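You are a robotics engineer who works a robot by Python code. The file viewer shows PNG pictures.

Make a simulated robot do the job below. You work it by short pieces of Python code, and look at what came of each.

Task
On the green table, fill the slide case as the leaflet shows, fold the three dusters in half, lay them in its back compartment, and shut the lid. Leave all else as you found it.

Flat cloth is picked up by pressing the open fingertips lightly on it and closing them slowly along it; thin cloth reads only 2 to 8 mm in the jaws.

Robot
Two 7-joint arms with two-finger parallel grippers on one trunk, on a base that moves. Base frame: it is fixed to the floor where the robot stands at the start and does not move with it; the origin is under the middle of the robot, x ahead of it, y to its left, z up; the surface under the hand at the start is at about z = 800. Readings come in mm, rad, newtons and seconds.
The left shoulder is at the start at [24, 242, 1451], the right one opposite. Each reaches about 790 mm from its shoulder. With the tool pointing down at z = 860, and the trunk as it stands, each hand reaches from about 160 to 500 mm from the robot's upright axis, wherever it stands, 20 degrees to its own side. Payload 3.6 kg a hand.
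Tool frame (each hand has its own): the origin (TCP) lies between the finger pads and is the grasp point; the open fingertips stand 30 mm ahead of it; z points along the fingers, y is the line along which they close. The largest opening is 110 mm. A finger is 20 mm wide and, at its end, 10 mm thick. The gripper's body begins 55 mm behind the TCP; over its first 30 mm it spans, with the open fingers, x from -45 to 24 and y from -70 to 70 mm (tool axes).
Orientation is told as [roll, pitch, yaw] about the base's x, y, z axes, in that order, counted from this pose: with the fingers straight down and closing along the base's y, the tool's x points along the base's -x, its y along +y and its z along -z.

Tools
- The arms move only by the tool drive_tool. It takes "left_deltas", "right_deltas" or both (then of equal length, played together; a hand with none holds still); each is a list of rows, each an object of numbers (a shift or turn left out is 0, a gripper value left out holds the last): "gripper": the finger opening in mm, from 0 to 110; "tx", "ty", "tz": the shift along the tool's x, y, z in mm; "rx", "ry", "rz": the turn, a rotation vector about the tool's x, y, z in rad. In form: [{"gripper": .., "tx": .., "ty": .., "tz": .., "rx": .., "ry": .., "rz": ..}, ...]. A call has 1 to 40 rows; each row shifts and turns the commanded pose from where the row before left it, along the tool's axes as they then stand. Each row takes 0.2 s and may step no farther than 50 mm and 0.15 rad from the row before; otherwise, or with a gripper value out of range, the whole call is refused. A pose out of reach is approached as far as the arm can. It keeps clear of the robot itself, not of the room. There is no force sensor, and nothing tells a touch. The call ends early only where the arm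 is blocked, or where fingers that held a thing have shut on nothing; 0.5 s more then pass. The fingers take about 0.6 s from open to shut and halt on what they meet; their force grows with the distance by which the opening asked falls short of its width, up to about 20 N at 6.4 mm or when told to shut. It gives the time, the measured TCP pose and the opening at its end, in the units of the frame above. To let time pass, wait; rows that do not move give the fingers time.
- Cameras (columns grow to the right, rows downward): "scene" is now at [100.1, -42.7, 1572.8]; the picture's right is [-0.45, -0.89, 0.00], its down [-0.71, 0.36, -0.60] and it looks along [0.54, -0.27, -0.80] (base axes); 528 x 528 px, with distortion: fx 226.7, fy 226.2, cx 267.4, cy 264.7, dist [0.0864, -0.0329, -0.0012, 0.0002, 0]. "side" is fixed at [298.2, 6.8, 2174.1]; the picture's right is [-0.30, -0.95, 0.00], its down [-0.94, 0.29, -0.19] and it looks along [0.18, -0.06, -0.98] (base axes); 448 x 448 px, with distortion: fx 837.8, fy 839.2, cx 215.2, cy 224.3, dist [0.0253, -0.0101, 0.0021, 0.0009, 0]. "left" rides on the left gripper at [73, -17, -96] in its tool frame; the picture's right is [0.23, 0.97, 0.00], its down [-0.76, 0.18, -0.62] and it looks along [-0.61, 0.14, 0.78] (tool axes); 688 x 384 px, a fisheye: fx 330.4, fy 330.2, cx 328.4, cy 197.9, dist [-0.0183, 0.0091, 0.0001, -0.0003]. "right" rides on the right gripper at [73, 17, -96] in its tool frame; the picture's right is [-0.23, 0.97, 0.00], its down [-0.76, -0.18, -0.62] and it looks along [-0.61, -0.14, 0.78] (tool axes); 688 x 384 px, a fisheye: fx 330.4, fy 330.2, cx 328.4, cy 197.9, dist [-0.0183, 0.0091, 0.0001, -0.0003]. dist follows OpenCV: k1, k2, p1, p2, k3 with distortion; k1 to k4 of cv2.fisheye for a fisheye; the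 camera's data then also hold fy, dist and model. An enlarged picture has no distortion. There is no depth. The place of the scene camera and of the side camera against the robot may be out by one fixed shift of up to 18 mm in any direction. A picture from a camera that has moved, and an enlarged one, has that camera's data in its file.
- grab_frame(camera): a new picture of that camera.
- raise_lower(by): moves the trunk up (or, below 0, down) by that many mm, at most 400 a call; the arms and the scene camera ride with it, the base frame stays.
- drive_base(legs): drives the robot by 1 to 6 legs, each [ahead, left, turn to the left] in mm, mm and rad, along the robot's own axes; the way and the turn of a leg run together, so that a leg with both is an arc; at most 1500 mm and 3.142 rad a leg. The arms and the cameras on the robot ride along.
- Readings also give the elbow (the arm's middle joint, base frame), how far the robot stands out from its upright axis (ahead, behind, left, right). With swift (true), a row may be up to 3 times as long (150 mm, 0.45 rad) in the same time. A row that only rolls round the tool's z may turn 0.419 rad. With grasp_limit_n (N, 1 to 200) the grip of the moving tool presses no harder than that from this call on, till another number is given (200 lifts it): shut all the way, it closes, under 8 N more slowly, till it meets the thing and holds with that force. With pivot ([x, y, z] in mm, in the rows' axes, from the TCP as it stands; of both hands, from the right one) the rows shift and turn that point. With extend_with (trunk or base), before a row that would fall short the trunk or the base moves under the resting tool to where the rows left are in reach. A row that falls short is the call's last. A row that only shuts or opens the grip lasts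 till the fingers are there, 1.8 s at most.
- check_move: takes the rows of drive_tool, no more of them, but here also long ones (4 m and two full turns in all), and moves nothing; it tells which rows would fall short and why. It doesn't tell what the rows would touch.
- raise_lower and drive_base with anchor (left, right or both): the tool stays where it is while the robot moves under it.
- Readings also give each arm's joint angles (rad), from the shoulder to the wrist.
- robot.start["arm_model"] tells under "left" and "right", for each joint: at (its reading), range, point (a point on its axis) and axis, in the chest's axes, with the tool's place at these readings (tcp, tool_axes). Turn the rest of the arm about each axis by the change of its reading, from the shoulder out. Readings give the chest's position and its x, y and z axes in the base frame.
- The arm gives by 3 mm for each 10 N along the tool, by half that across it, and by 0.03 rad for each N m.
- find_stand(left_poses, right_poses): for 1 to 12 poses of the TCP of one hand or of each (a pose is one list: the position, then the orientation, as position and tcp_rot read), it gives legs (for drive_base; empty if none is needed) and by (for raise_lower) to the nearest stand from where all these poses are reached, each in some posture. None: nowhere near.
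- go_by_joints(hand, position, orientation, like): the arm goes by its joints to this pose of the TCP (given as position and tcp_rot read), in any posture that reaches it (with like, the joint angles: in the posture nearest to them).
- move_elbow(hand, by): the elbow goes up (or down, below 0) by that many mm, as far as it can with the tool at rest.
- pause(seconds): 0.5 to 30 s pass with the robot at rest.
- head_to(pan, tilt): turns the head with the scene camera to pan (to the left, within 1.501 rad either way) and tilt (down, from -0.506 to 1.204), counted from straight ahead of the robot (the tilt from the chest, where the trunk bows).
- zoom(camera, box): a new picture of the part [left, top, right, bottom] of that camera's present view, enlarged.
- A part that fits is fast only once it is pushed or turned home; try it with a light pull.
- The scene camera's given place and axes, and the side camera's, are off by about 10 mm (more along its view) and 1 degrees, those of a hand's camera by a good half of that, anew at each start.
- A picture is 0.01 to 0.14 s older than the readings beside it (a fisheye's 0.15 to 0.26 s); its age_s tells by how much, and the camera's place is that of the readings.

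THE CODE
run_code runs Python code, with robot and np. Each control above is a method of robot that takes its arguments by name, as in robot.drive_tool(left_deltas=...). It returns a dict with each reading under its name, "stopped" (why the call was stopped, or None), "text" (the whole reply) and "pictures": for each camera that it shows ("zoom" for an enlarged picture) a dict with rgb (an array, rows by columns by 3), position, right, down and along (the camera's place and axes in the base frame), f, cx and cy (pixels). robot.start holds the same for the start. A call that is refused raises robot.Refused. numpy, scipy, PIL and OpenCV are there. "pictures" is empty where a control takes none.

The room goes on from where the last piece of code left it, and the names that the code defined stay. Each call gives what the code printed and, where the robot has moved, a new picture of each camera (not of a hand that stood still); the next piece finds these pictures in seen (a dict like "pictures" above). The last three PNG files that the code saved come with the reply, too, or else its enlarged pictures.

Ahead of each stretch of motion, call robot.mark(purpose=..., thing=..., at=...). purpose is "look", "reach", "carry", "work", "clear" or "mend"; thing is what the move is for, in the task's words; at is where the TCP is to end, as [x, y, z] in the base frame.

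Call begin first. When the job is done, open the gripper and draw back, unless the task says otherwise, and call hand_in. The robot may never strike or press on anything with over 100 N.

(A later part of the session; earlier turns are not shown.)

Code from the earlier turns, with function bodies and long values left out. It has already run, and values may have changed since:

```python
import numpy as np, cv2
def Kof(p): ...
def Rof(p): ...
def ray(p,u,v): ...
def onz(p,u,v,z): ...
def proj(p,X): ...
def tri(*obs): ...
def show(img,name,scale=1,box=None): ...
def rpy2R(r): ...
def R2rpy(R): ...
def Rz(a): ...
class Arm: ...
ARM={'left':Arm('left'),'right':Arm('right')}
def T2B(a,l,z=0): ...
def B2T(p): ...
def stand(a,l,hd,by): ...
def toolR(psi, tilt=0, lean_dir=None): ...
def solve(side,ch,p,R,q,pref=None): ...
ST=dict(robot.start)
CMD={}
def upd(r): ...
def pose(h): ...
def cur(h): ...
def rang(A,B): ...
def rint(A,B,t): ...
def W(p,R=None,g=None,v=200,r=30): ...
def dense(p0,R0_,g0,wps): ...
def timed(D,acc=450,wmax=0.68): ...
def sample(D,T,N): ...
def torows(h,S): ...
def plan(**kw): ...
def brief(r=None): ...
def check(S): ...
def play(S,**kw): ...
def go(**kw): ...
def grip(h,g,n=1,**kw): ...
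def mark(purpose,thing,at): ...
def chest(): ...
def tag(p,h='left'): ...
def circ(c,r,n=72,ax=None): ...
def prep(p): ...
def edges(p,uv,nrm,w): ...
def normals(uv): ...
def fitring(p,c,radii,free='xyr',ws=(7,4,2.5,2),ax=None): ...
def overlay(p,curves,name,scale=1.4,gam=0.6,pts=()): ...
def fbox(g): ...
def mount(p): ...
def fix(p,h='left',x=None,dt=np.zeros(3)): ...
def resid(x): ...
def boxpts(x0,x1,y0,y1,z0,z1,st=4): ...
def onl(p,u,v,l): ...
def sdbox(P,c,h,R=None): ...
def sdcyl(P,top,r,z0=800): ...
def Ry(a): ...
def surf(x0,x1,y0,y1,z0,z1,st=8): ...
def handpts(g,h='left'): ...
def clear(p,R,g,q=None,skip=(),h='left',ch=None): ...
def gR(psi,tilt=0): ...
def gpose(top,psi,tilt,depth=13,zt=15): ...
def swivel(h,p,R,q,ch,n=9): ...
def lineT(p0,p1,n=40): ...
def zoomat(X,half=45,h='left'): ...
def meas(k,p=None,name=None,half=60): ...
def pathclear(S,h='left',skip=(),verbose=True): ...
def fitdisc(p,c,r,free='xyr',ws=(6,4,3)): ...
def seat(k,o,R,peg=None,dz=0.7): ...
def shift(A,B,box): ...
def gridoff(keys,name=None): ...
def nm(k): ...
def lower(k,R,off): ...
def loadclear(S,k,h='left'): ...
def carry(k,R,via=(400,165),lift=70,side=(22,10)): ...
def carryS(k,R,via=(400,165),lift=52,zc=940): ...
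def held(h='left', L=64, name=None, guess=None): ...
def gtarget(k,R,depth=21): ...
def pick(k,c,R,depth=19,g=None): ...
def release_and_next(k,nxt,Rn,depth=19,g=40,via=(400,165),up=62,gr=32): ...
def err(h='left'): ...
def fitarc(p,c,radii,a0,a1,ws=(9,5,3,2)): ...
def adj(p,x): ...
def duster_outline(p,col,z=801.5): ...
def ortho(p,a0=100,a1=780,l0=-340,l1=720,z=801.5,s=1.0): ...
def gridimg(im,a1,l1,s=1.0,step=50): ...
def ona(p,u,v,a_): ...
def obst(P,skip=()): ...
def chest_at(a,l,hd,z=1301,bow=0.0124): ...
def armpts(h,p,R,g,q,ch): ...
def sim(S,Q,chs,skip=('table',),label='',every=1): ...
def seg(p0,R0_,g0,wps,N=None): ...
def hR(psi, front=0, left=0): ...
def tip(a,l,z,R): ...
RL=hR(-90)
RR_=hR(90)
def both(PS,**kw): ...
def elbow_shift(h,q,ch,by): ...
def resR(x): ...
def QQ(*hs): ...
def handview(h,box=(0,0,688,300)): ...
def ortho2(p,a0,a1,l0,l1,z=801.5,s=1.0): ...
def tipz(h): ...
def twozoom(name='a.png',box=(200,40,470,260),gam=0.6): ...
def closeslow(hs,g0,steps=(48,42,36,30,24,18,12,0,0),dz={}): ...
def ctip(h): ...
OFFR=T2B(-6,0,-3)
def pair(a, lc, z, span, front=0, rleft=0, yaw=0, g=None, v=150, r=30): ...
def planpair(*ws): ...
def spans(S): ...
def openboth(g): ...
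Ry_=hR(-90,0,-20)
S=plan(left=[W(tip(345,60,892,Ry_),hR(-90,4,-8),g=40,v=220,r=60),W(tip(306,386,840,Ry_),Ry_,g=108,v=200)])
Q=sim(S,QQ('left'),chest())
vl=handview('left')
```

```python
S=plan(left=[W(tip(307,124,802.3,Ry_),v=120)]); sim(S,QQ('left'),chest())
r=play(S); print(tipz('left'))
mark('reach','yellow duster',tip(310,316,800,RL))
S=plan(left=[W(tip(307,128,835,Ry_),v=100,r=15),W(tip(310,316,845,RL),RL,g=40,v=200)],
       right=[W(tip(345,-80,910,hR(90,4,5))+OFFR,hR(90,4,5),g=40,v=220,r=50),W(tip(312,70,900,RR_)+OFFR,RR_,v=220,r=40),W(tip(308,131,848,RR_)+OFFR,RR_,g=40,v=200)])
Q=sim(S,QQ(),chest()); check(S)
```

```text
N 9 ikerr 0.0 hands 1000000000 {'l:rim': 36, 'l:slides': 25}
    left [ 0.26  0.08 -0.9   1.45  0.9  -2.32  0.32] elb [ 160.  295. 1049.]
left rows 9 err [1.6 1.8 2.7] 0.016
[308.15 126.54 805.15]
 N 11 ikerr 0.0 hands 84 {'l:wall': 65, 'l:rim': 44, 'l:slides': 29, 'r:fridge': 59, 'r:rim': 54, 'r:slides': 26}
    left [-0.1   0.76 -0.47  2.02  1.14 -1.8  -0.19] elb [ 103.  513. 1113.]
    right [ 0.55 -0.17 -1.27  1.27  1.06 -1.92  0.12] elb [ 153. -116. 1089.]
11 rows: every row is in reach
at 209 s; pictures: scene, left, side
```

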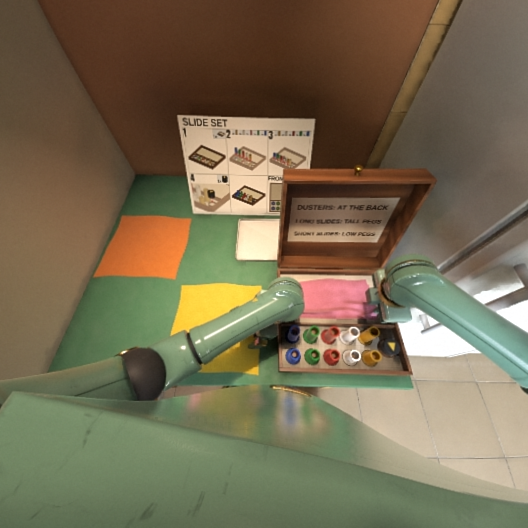

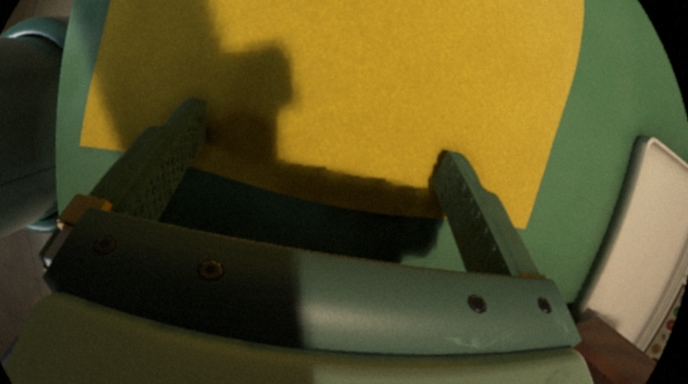

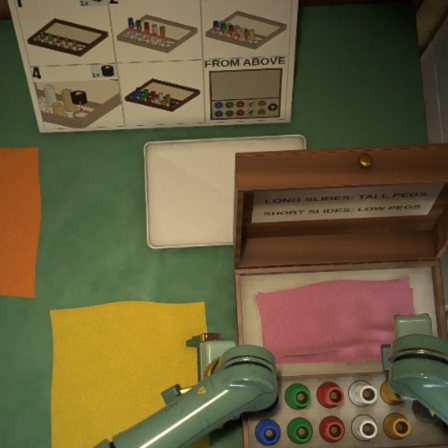

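```python
r=play(S); brief()
vl=handview('left'); vr=handview('right')
gridimg(ortho2(vl,140,480,60,420,s=0.4),480,420,0.4,20).save('a.png')
gridimg(ortho2(vr,140,480,20,380,z=798.5,s=0.4),480,380,0.4,20).save('b.png')
```

```text
left rows 11 err [ 0.7 -0.5  1. ] 0.008
right rows 11 err [ 0.3  0.1 -0.3] 0.004
left T [310.8 315.7 876. ] rpy [ 0.   -0.   -1.84] g 39.2 q [-0.1   0.77 -0.47  2.02  1.14 -1.79 -0.2 ] elbT [ 104.  515. 1115.]
right T [302.2 131.2 874.7] rpy [0.   0.   1.31] g 40.6 q [ 0.56 -0.17 -1.29  1.27  1.07 -1.92  0.13] elbT [ 156. -118. 1089.]
t 212.0 stopped None chest [30.4, 69.3, 1349.8] base [17.4, 75.3, -0.443]
at 212 s; pictures: scene, right, left, side, a.png, b.png
```

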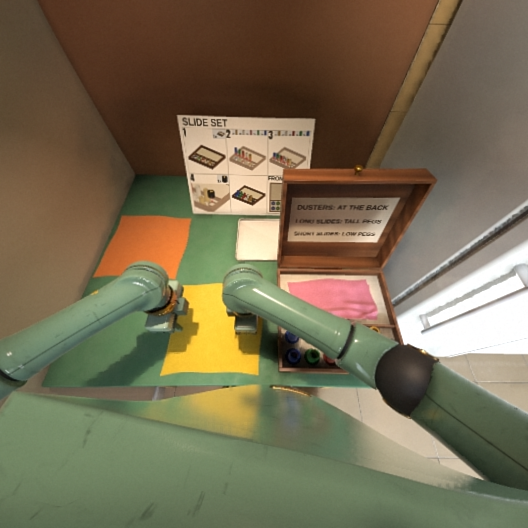

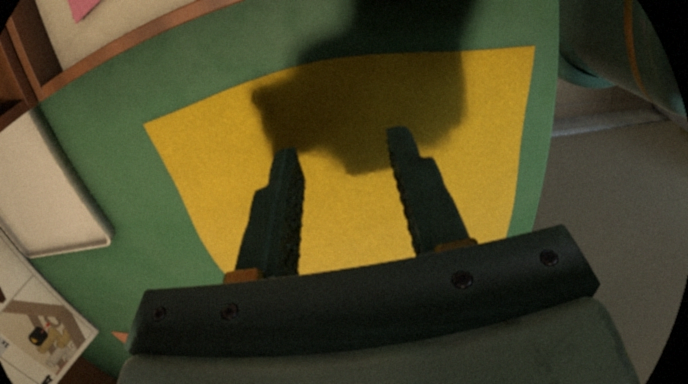

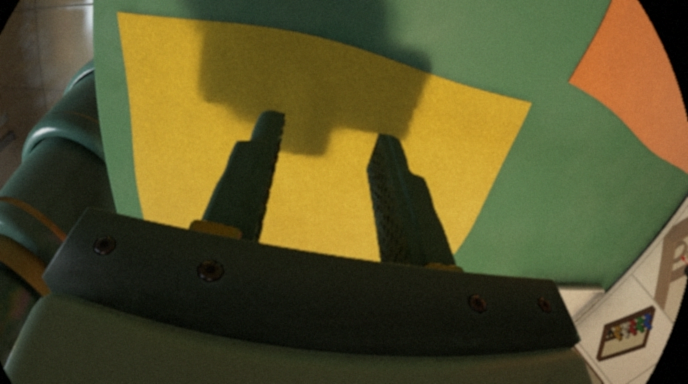

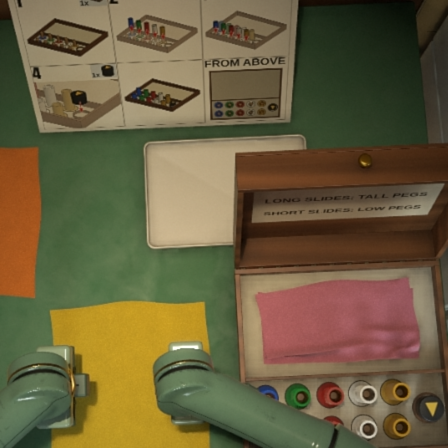

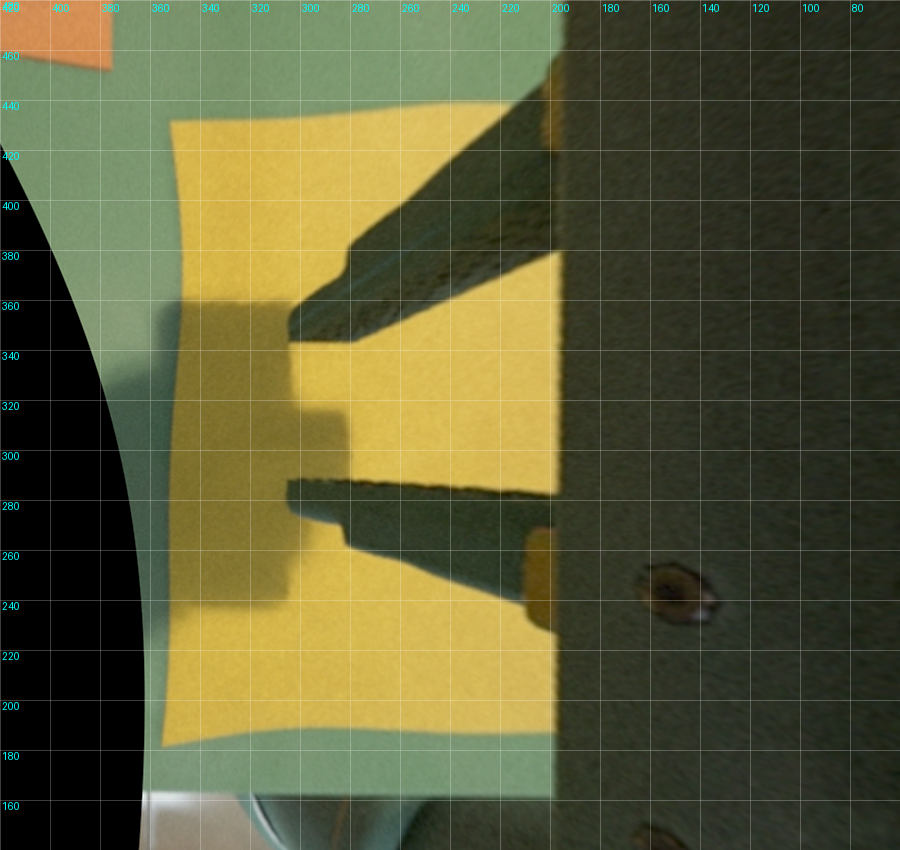

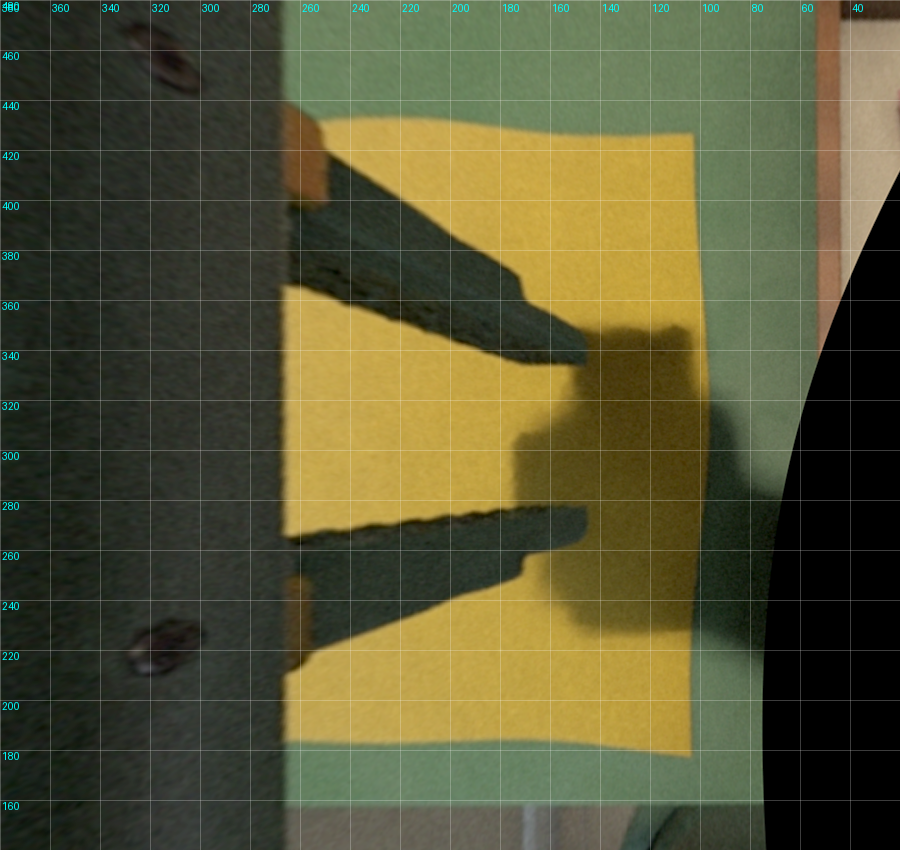

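```python
zL,zR=799.3,796.6
gl=(310,318); gr=(303.5,130)
mark('reach','yellow duster',tip(*gl,zL,RL))
r=go(left=[W(tip(*gl,zL+9,RL),g=40,v=100,r=0),W(tip(*gl,zL,RL),v=20)],right=[W(tip(*gr,zR+9,RR_),g=40,v=100,r=0),W(tip(*gr,zR,RR_),v=20)])
print(tipz('left'),tipz('right')); assert err('left')[2]>1 and err('right')[2]>1
mark('work','yellow duster',tip(*gl,zL,RL))
r=closeslow(['left','right'],40,steps=(33,26,19,12,0))
twozoom('a.png',(270,40,410,170),0.6)
```

```text
left rows 5 err [ 0.6 -0.6  2.6] 0.008
right rows 5 err [-0.2  0.1  2.3] 0.005
[310.79 317.47 801.9 ] [303.31 130.03 798.9 ]
left width 2.4 tip [311.17 317.52 801.9 ]
right width 2.4 tip [303.44 130.52 798.9 ]
None
at 220 s; pictures: scene, right, left, side, a.png
```

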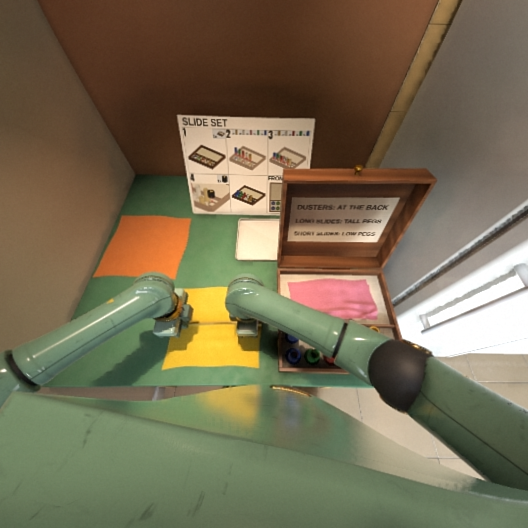

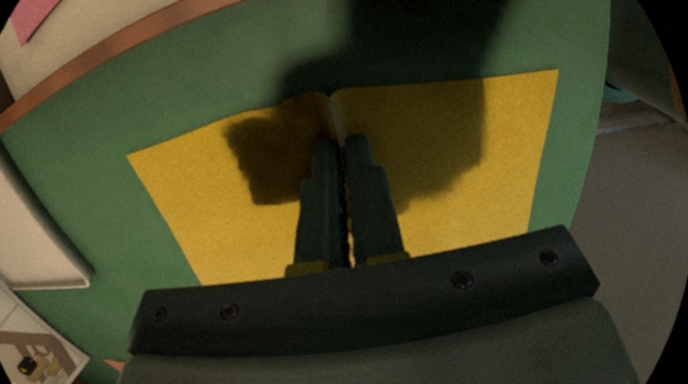

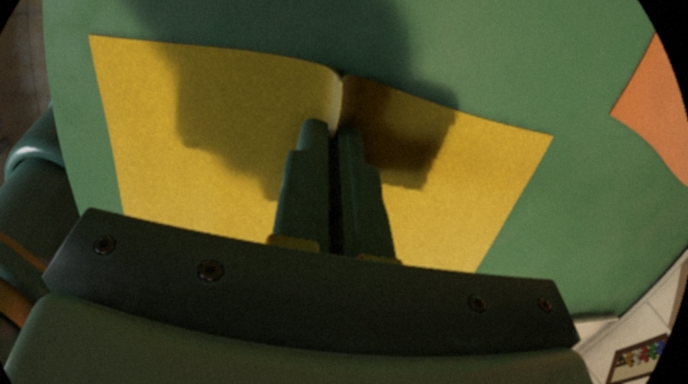

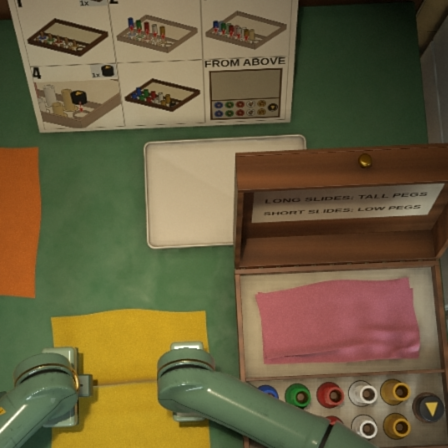

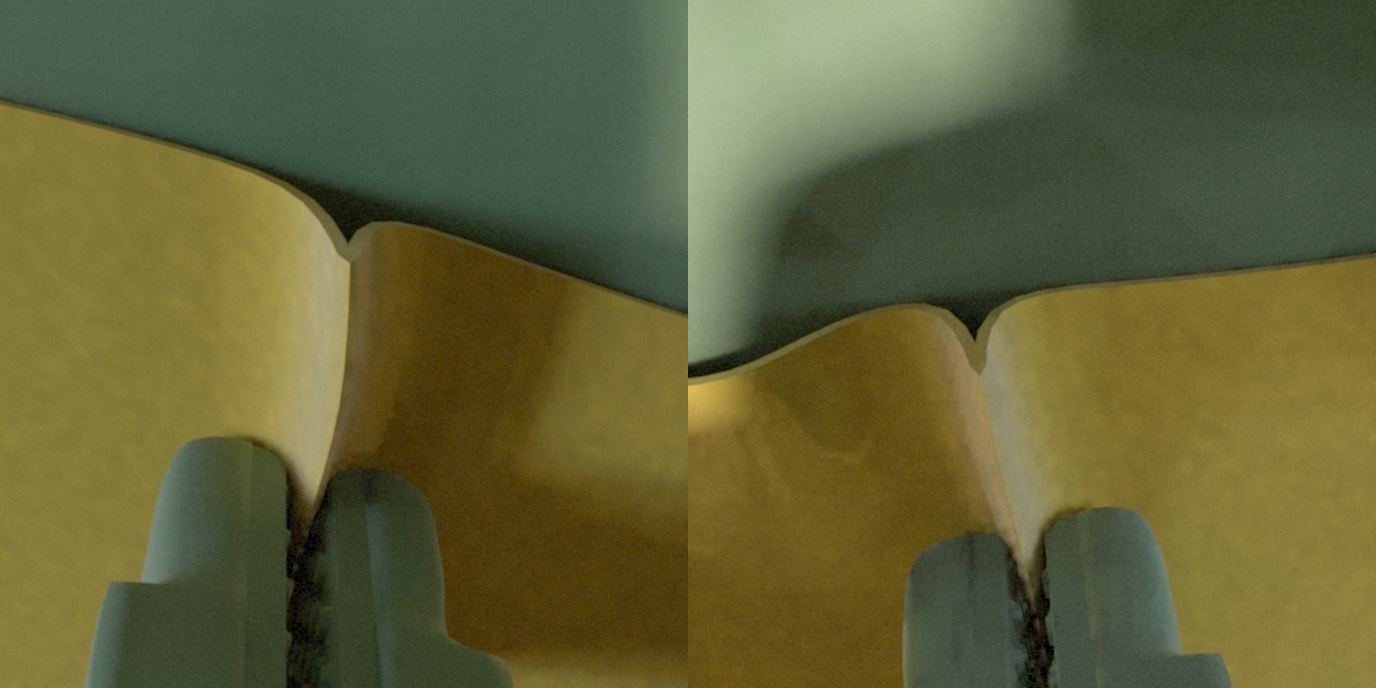

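```python
tl,tr=ctip('left'),ctip('right'); SP=np.linalg.norm(tl-(tr-B2T(OFFR))); print(SP)
mark('work','yellow duster',tip(*(tl+[25,-40,155]),RL))
S=plan(left=[W(tip(*(tl+[0,-5,95]),RL),v=100,r=40),W(tip(*(tl+[25,-40,155]),RL),v=120)],right=[W(tip(*(tr+[0,-5,95]),RR_),v=100,r=40),W(tip(*(tr+[25,-40,155]),RR_),v=120)])
Q=sim(S,QQ(),chest()); check(S)
qq=np.array(ST['left_joint angles']); el=[]
for p,R,g in S['left']:
    qq,_,_=solve('left',chest(),p,R,qq); el.append(B2T(chest()[0]+chest()[1]@ARM['left'].fk(qq)[2][3])[1])
print(np.array(el)); assert max(el)<545
r=play(S); brief()
twozoom('a.png',(170,0,490,260))
```

```text
188.00090425314445
 N 9 ikerr 0.0 hands 90 {'l:wall': 55, 'r:rim': 69, 'r:slides': 51}
    left [ 0.19  0.82 -0.55  2.24  1.6  -2.25  0.27] elb [ 170.  512. 1130.]
    right [ 0.71 -0.06 -1.19  1.59  1.51 -2.36  0.44] elb [ 193. -159. 1113.]
9 rows: every row is in reach
[504.06 510.   515.63 520.53 523.24 522.97 519.17 514.03 511.6 ]
left rows 9 err [ 0.4 -0.6  1.3] 0.008
right rows 9 err [-0.  -0.3  0.6] 0.004
left T [335.5 277.5 985.6] rpy [ 0.   -0.   -1.84] g 2.4 q [ 0.19  0.82 -0.55  2.24  1.6  -2.25  0.26] elbT [ 171.  513. 1132.]
right T [328.6  89.7 982.2] rpy [ 0.   -0.    1.31] g 2.4 q [ 0.72 -0.05 -1.2   1.59  1.51 -2.36  0.45] elbT [ 194. -160. 1114.]
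t 222.2 stopped None chest [30.5, 69.0, 1349.8] base [17.4, 75.4, -0.443]
at 224 s; pictures: scene, right, left, side, a.png
```

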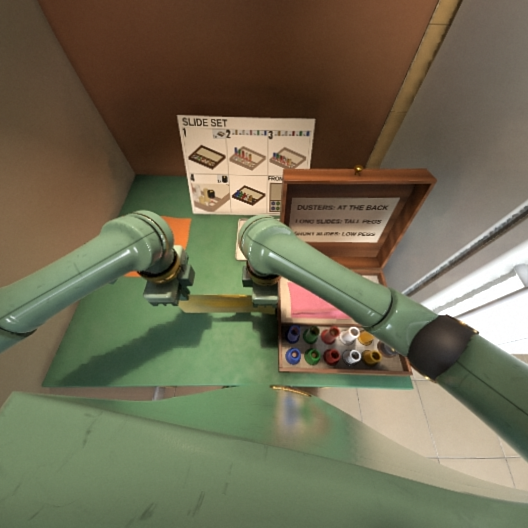

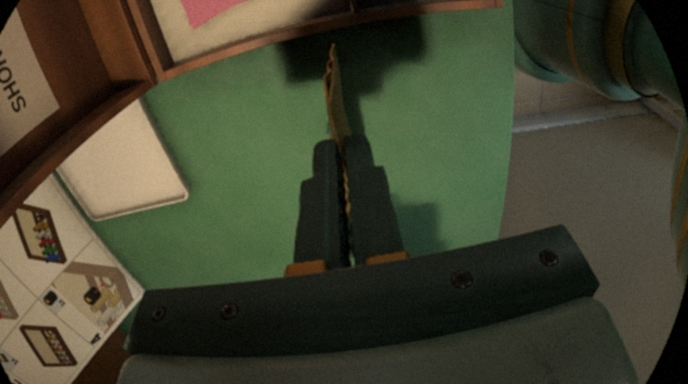

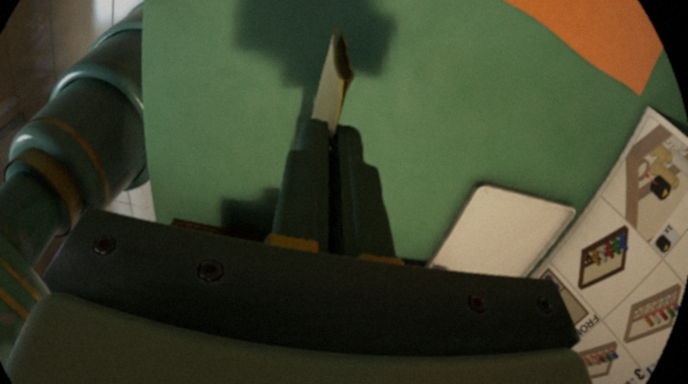

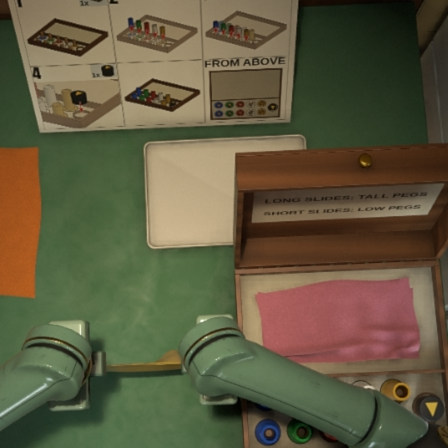

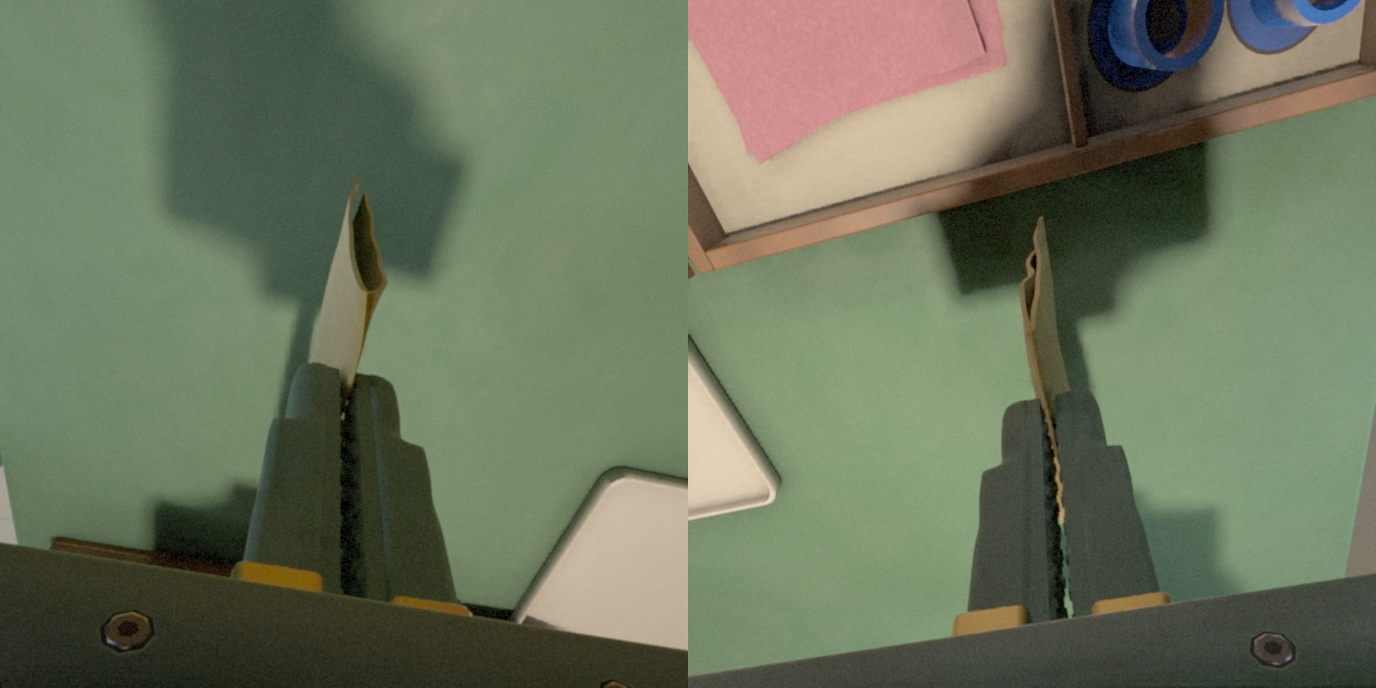

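```python
mark('carry','yellow duster',pair(346,-107,821,SP,10,10)[0]['p'])
S=planpair(pair(405,90,962,SP,6,4,-0.5,r=70,v=170),pair(432,-107,958,SP,12,10,-0.5,r=35,v=170),pair(461,-107,942,SP,12,10,-0.5,v=90))
spans(S); sim(S,QQ(),chest()); check(S)
r=play(S)
twozoom('a.png',(170,0,490,260))
```

```text
span 188.0 188.8
 N 12 ikerr 0.0 hands 53 {'l:lid': 36, 'l:wall': 76, 'r:lid': 60, 'r:fridge': 35}
    left [ 0.76 -0.02 -0.97  1.34  1.08 -2.07  0.23] elb [ 282.  242. 1125.]
    right [ 0.75  0.46 -0.95  1.57  1.2  -1.96 -0.31] elb [ 165. -319. 1141.]
12 rows: every row is in reach
left rows 12 err [-0.4 -0.7  0.3] 0.002
right rows 12 err [ 0.1 -0.6 -0.5] 0.004
at 228 s; pictures: scene, right, left, side, a.png
```

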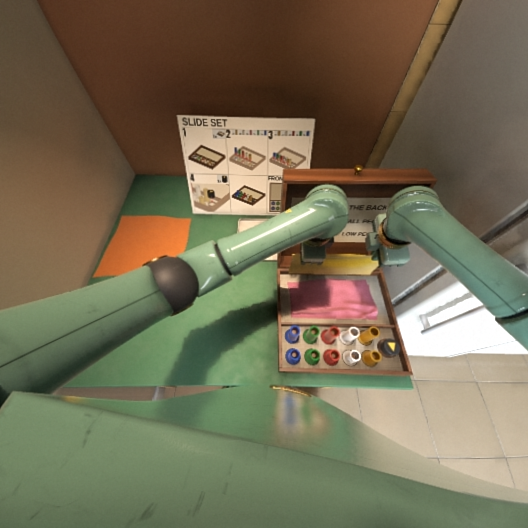

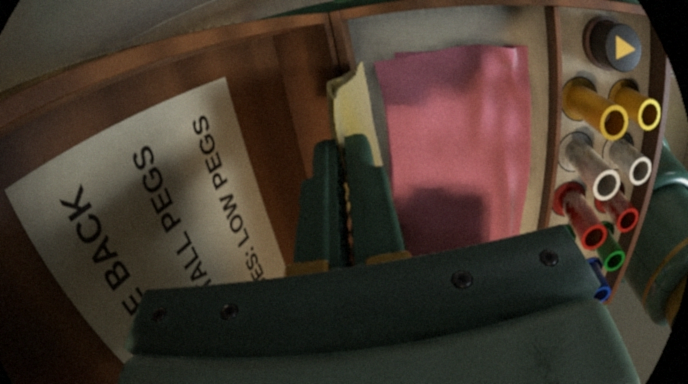

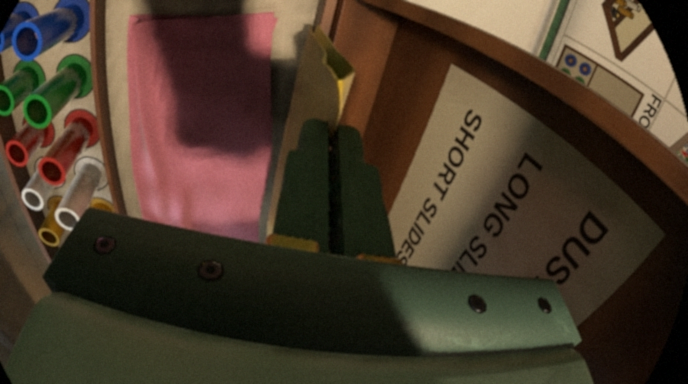

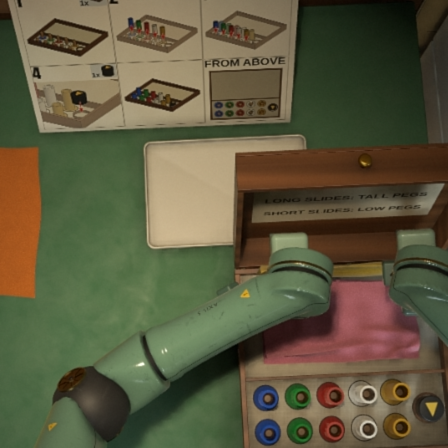

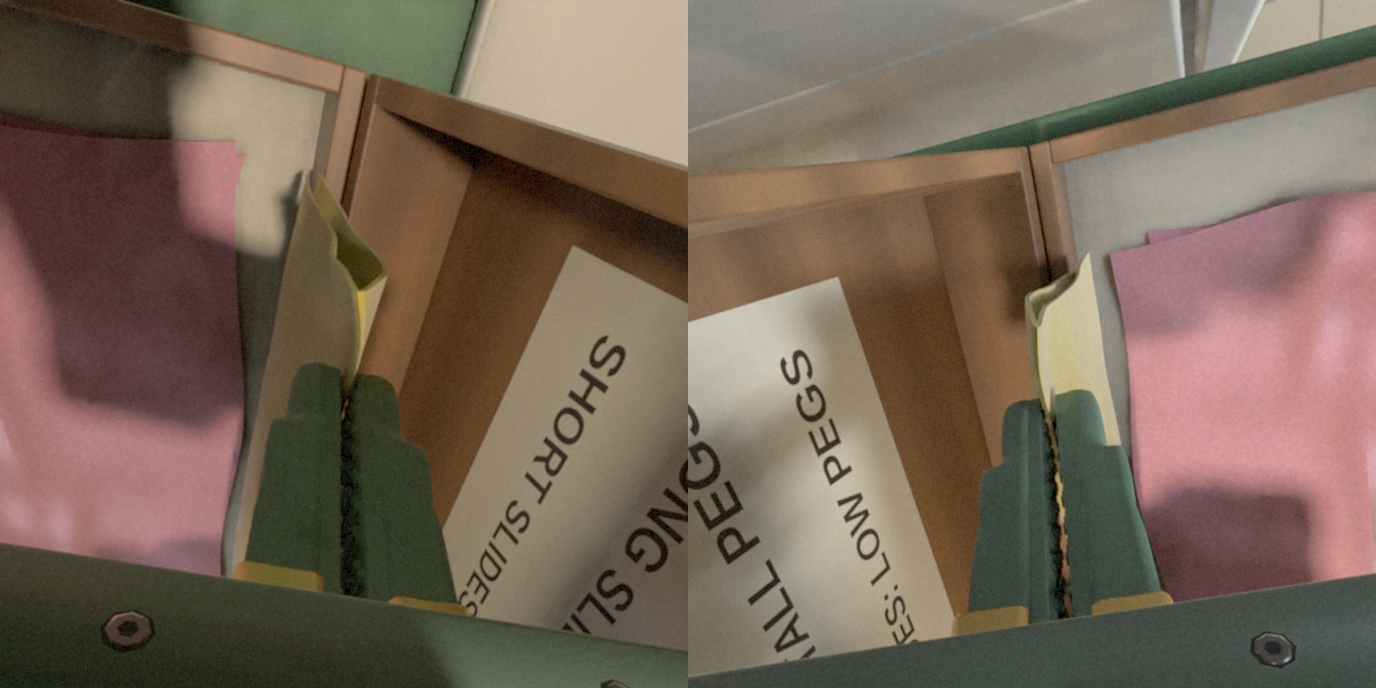

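```python
S=planpair(pair(456,-107,923,SP,12,10,-0.5,r=8,v=60),pair(428,-107,901,SP,12,10,-0.5,r=15,v=60),pair(344,-107,821,SP,10,10,-0.5,v=70))
sim(S,QQ(),chest())
r=play(S)
twozoom('a.png',(100,0,560,300))
show(robot.zoom(camera='side', box=[235,260,448,400])['pictures']['zoom']['rgb'],'b.png',2)
```

```text
N 14 ikerr 0.0 hands 53 {'l:lid': 36, 'l:rim': 22, 'l:slides': 21, 'r:lid': 65, 'r:fridge': 35, 'r:rim': 12, 'r:slides': 16}
    left [ 0.51  0.02 -1.18  1.35  0.83 -1.79  0.29] elb [ 219.  260. 1075.]
    right [ 0.46  0.59 -1.08  1.68  0.91 -1.66 -0.29] elb [  82. -340. 1105.]
left rows 14 err [-0.7  0.4 -0.4] 0.005
right rows 14 err [-0.2 -0.5 -1.2] 0.004
at 231 s; pictures: scene, right, left, side, a.png, b.png
```

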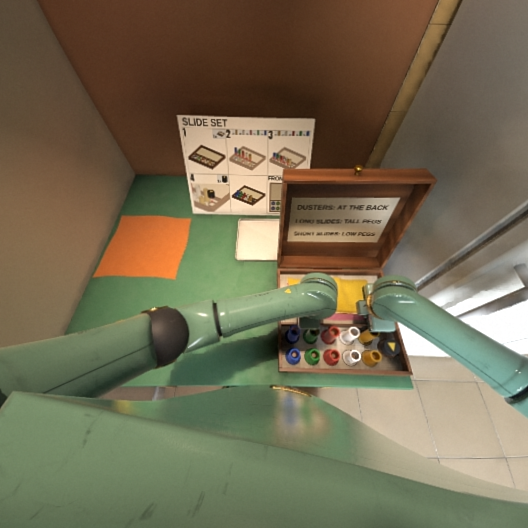

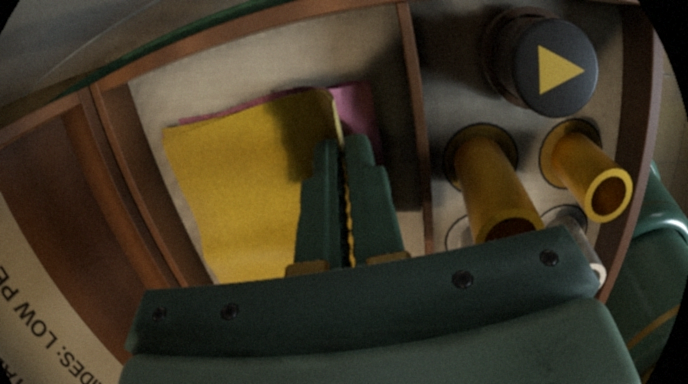

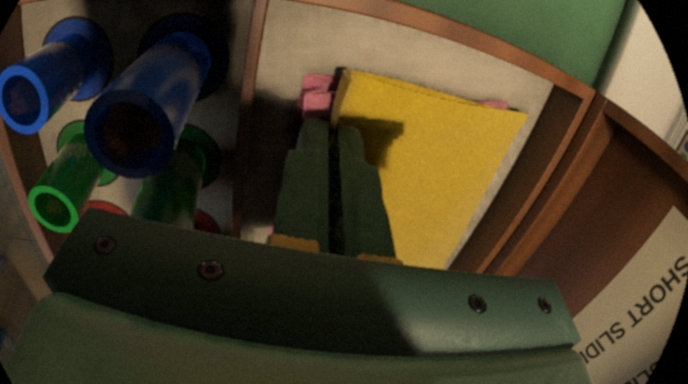

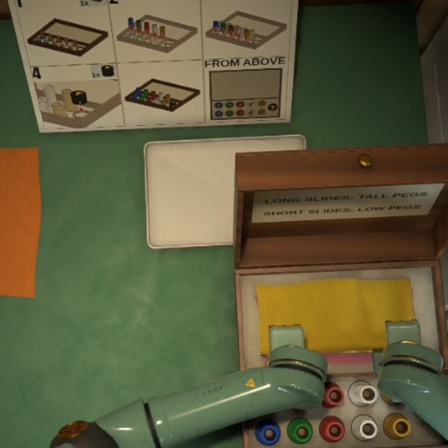

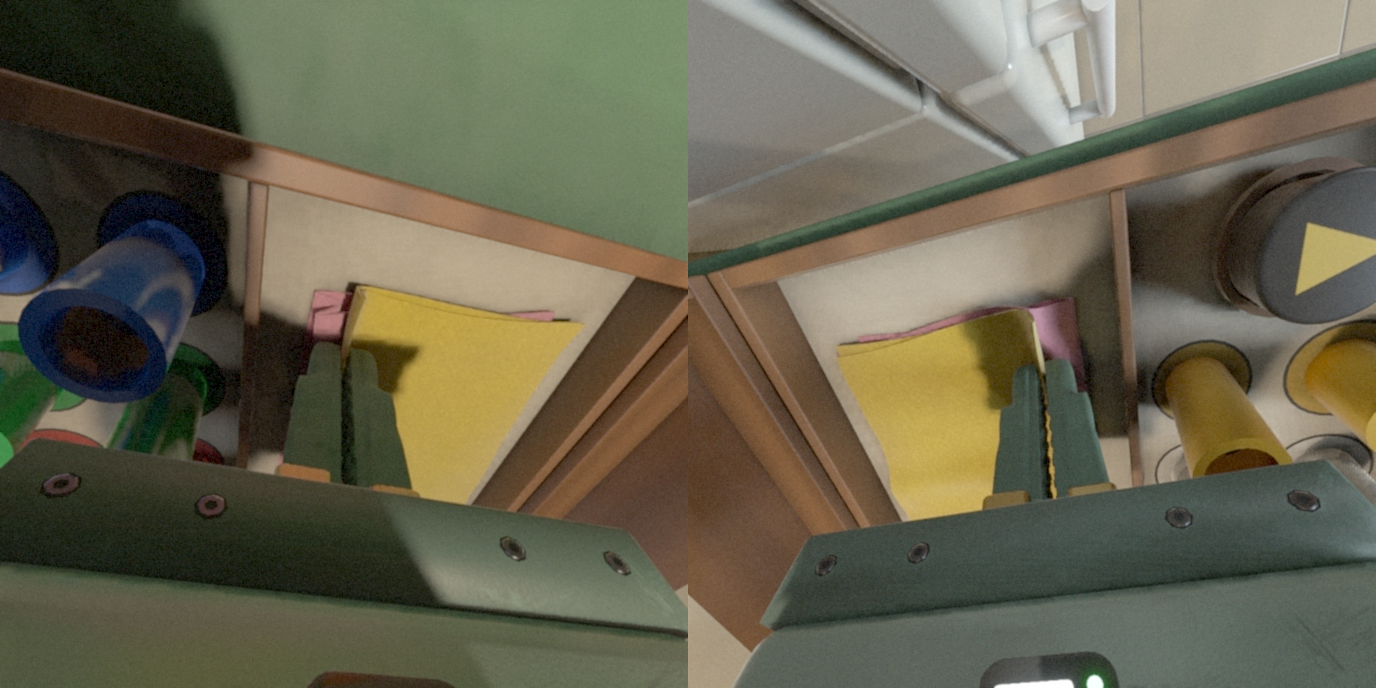

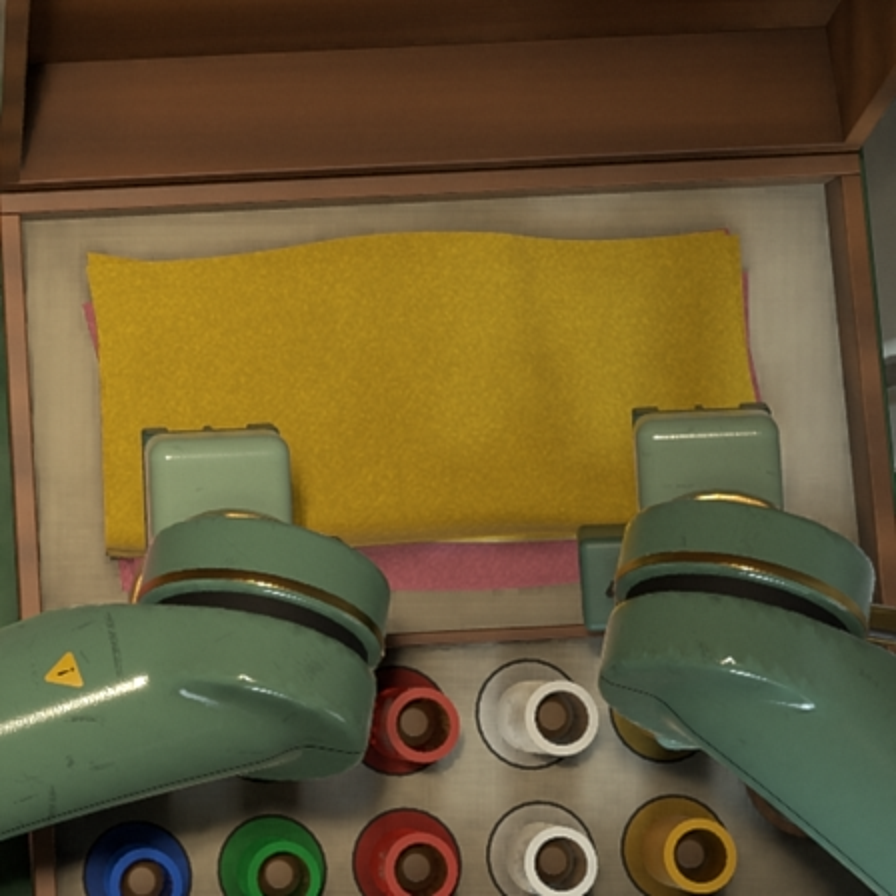

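```python
mark('clear','yellow duster',pair(345,-107,885,SP,10,10)[0]['p'])
openboth(20)
Ro=hR(-135)
a1=pair(341,-107,840,SP,8,10,-0.5,r=8,v=60); a2=pair(347,-107,888,SP,8,10,-0.5,v=120,r=20)
mark('reach','orange duster',tip(520,438,800,Ro))
S1=planpair(a1,a2)
PS={'left':S1['left'][-1]}
S2=both(PS,left=[W(tip(365,90,892,Ro),hR(-103,4,0),g=50,v=230,r=70),W(tip(520,438,842,Ro),Ro,g=108,v=230)])
S={'left':S1['left']+S2['left'],'right':S1['right']+[S1['right'][-1]]*len(S2['left'])}
Q=sim(S,QQ(),chest()); check(S); assert B2T(chest()[0]+chest()[1]@ARM['left'].fk(Q['left'])[2][3])[1]<528
r=play(S); brief()
vl=handview('left'); gridimg(ortho2(vl,380,740,300,660,s=0.4),740,660,0.4,20).save('a.png')
show(robot.zoom(camera='side', box=[235,260,448,400])['pictures']['zoom']['rgb'],'b.png',2)
```

```text
20.4 20.4 None
 N 18 ikerr 0.0 hands 52 {'l:lid': 88, 'l:wall': 90, 'l:rim': 15, 'l:tray': 81, 'l:slides': 22, 'r:fridge': 50, 'r:rim': 6, 'r:slides': 14}
    left [ 0.58  0.77 -0.69  1.07  1.41 -1.54 -1.65] elb [ 250.  483. 1157.]
    right [ 0.52  0.63 -1.02  1.85  1.15 -1.95 -0.15] elb [  93. -354. 1120.]
18 rows: every row is in reach
left rows 18 err [ 1.4 -0.5  1.7] 0.002
right rows 18 err [-0.6 -0.5 -0.6] 0.005
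left T [521.4 437.9 873.7] rpy [ 0.    0.   -2.62] g 106.4 q [ 0.58  0.77 -0.68  1.07  1.41 -1.54 -1.66] elbT [ 251.  482. 1158.]
right T [ 335.6 -196.4  913.7] rpy [-0.14  0.17  1.3 ] g 20.4 q [ 0.51  0.63 -1.    1.85  1.14 -1.95 -0.17] elbT [  90. -353. 1119.]
t 236.3 stopped None chest [30.4, 69.1, 1349.8] base [17.4, 75.4, -0.443]
at 236 s; pictures: scene, right, left, side, a.png, b.png
```

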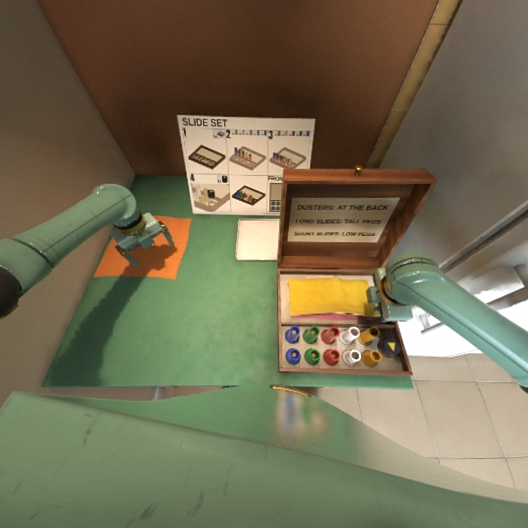

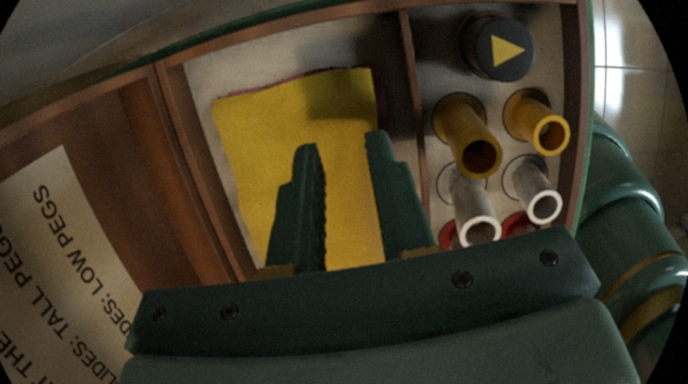

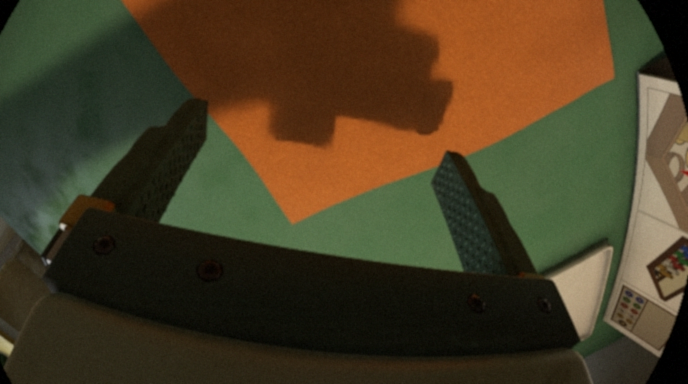

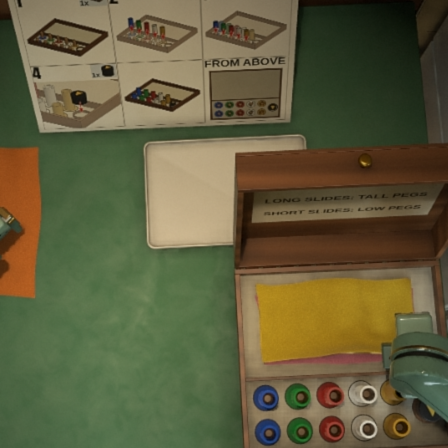

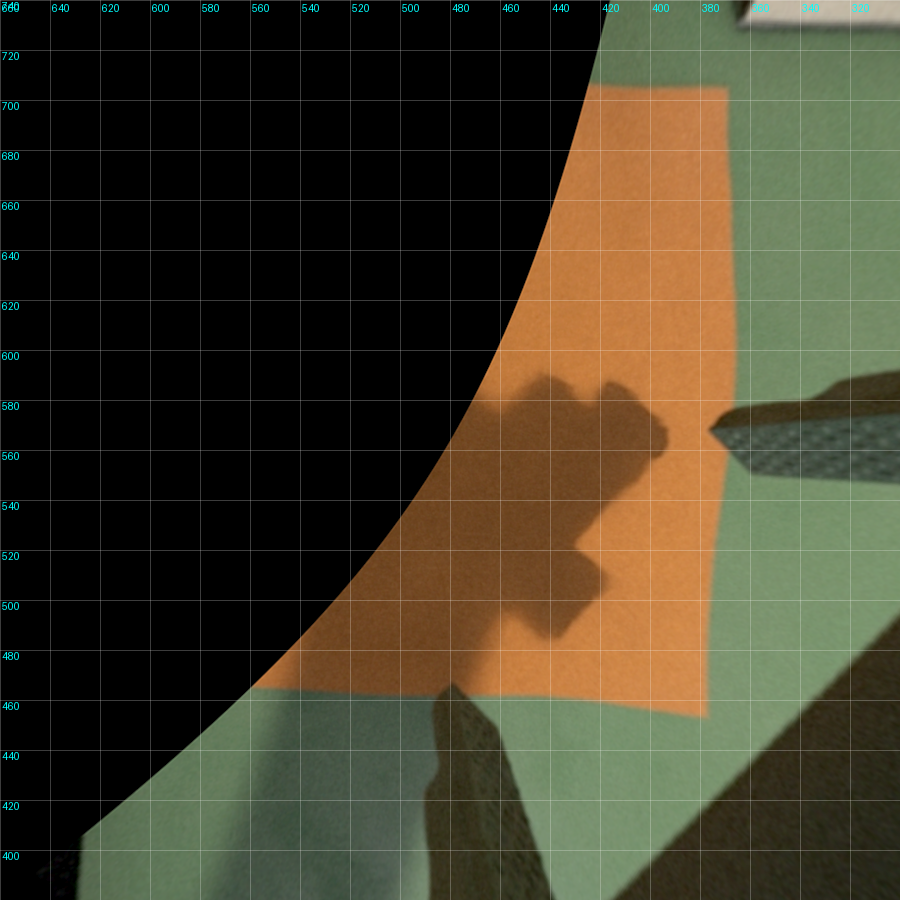

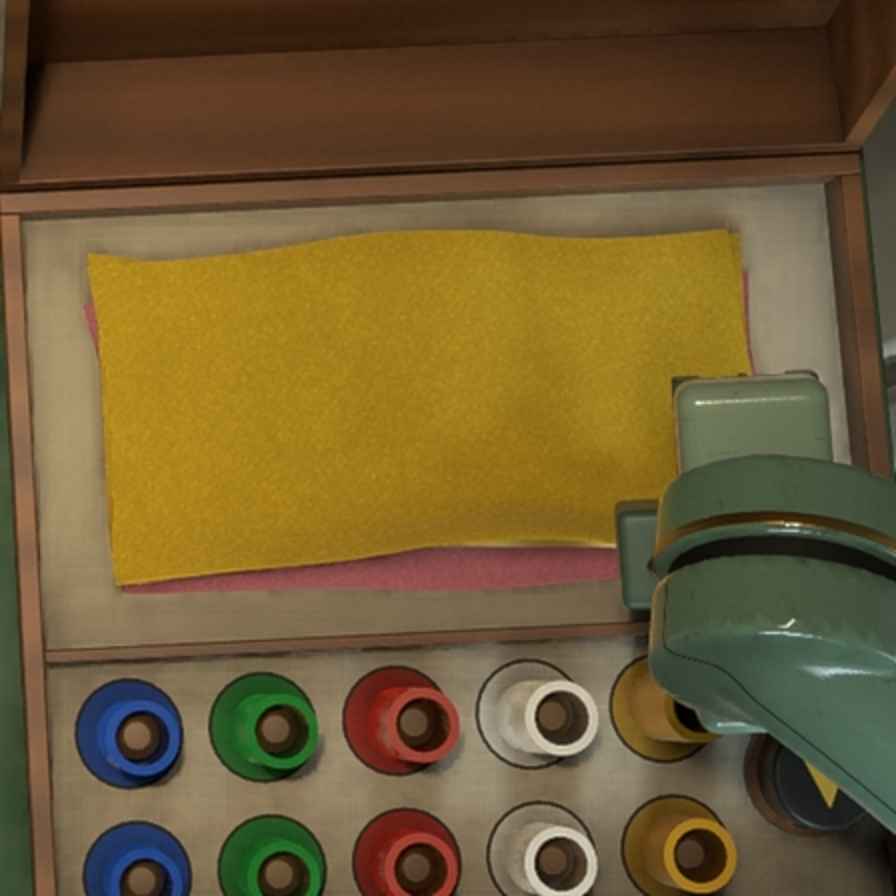

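```python
show(robot.zoom(camera='scene', box=[280,265,390,335])['pictures']['zoom']['rgb'],'a.png',1.8)
r=go(left=[W(tip(520,437,811,Ro),v=100,r=0),W(tip(520,437,798.8,Ro),v=20)]); print(tipz('left'))
assert 2<err()[2]<6
zc=tipz('left')[2]-3.2
mark('carry','orange duster',tip(248,160,zc,Ro))
r=go(left=[W(tip(416,363,zc,Ro),v=100)]); print(tipz('left'))
show(robot.zoom(camera='scene', box=[40,200,280,400])['pictures']['zoom']['rgb'],'b.png',1.8)
```

```text
left rows 6 err [ 1.1 -1.1  4.1] 0.006
[521.45 436.29 802.9 ]
left rows 8 err [3.3 0.2 3.1] 0.01
[419.36 364.3  802.8 ]
at 240 s; pictures: scene, left, side, a.png, b.png
```

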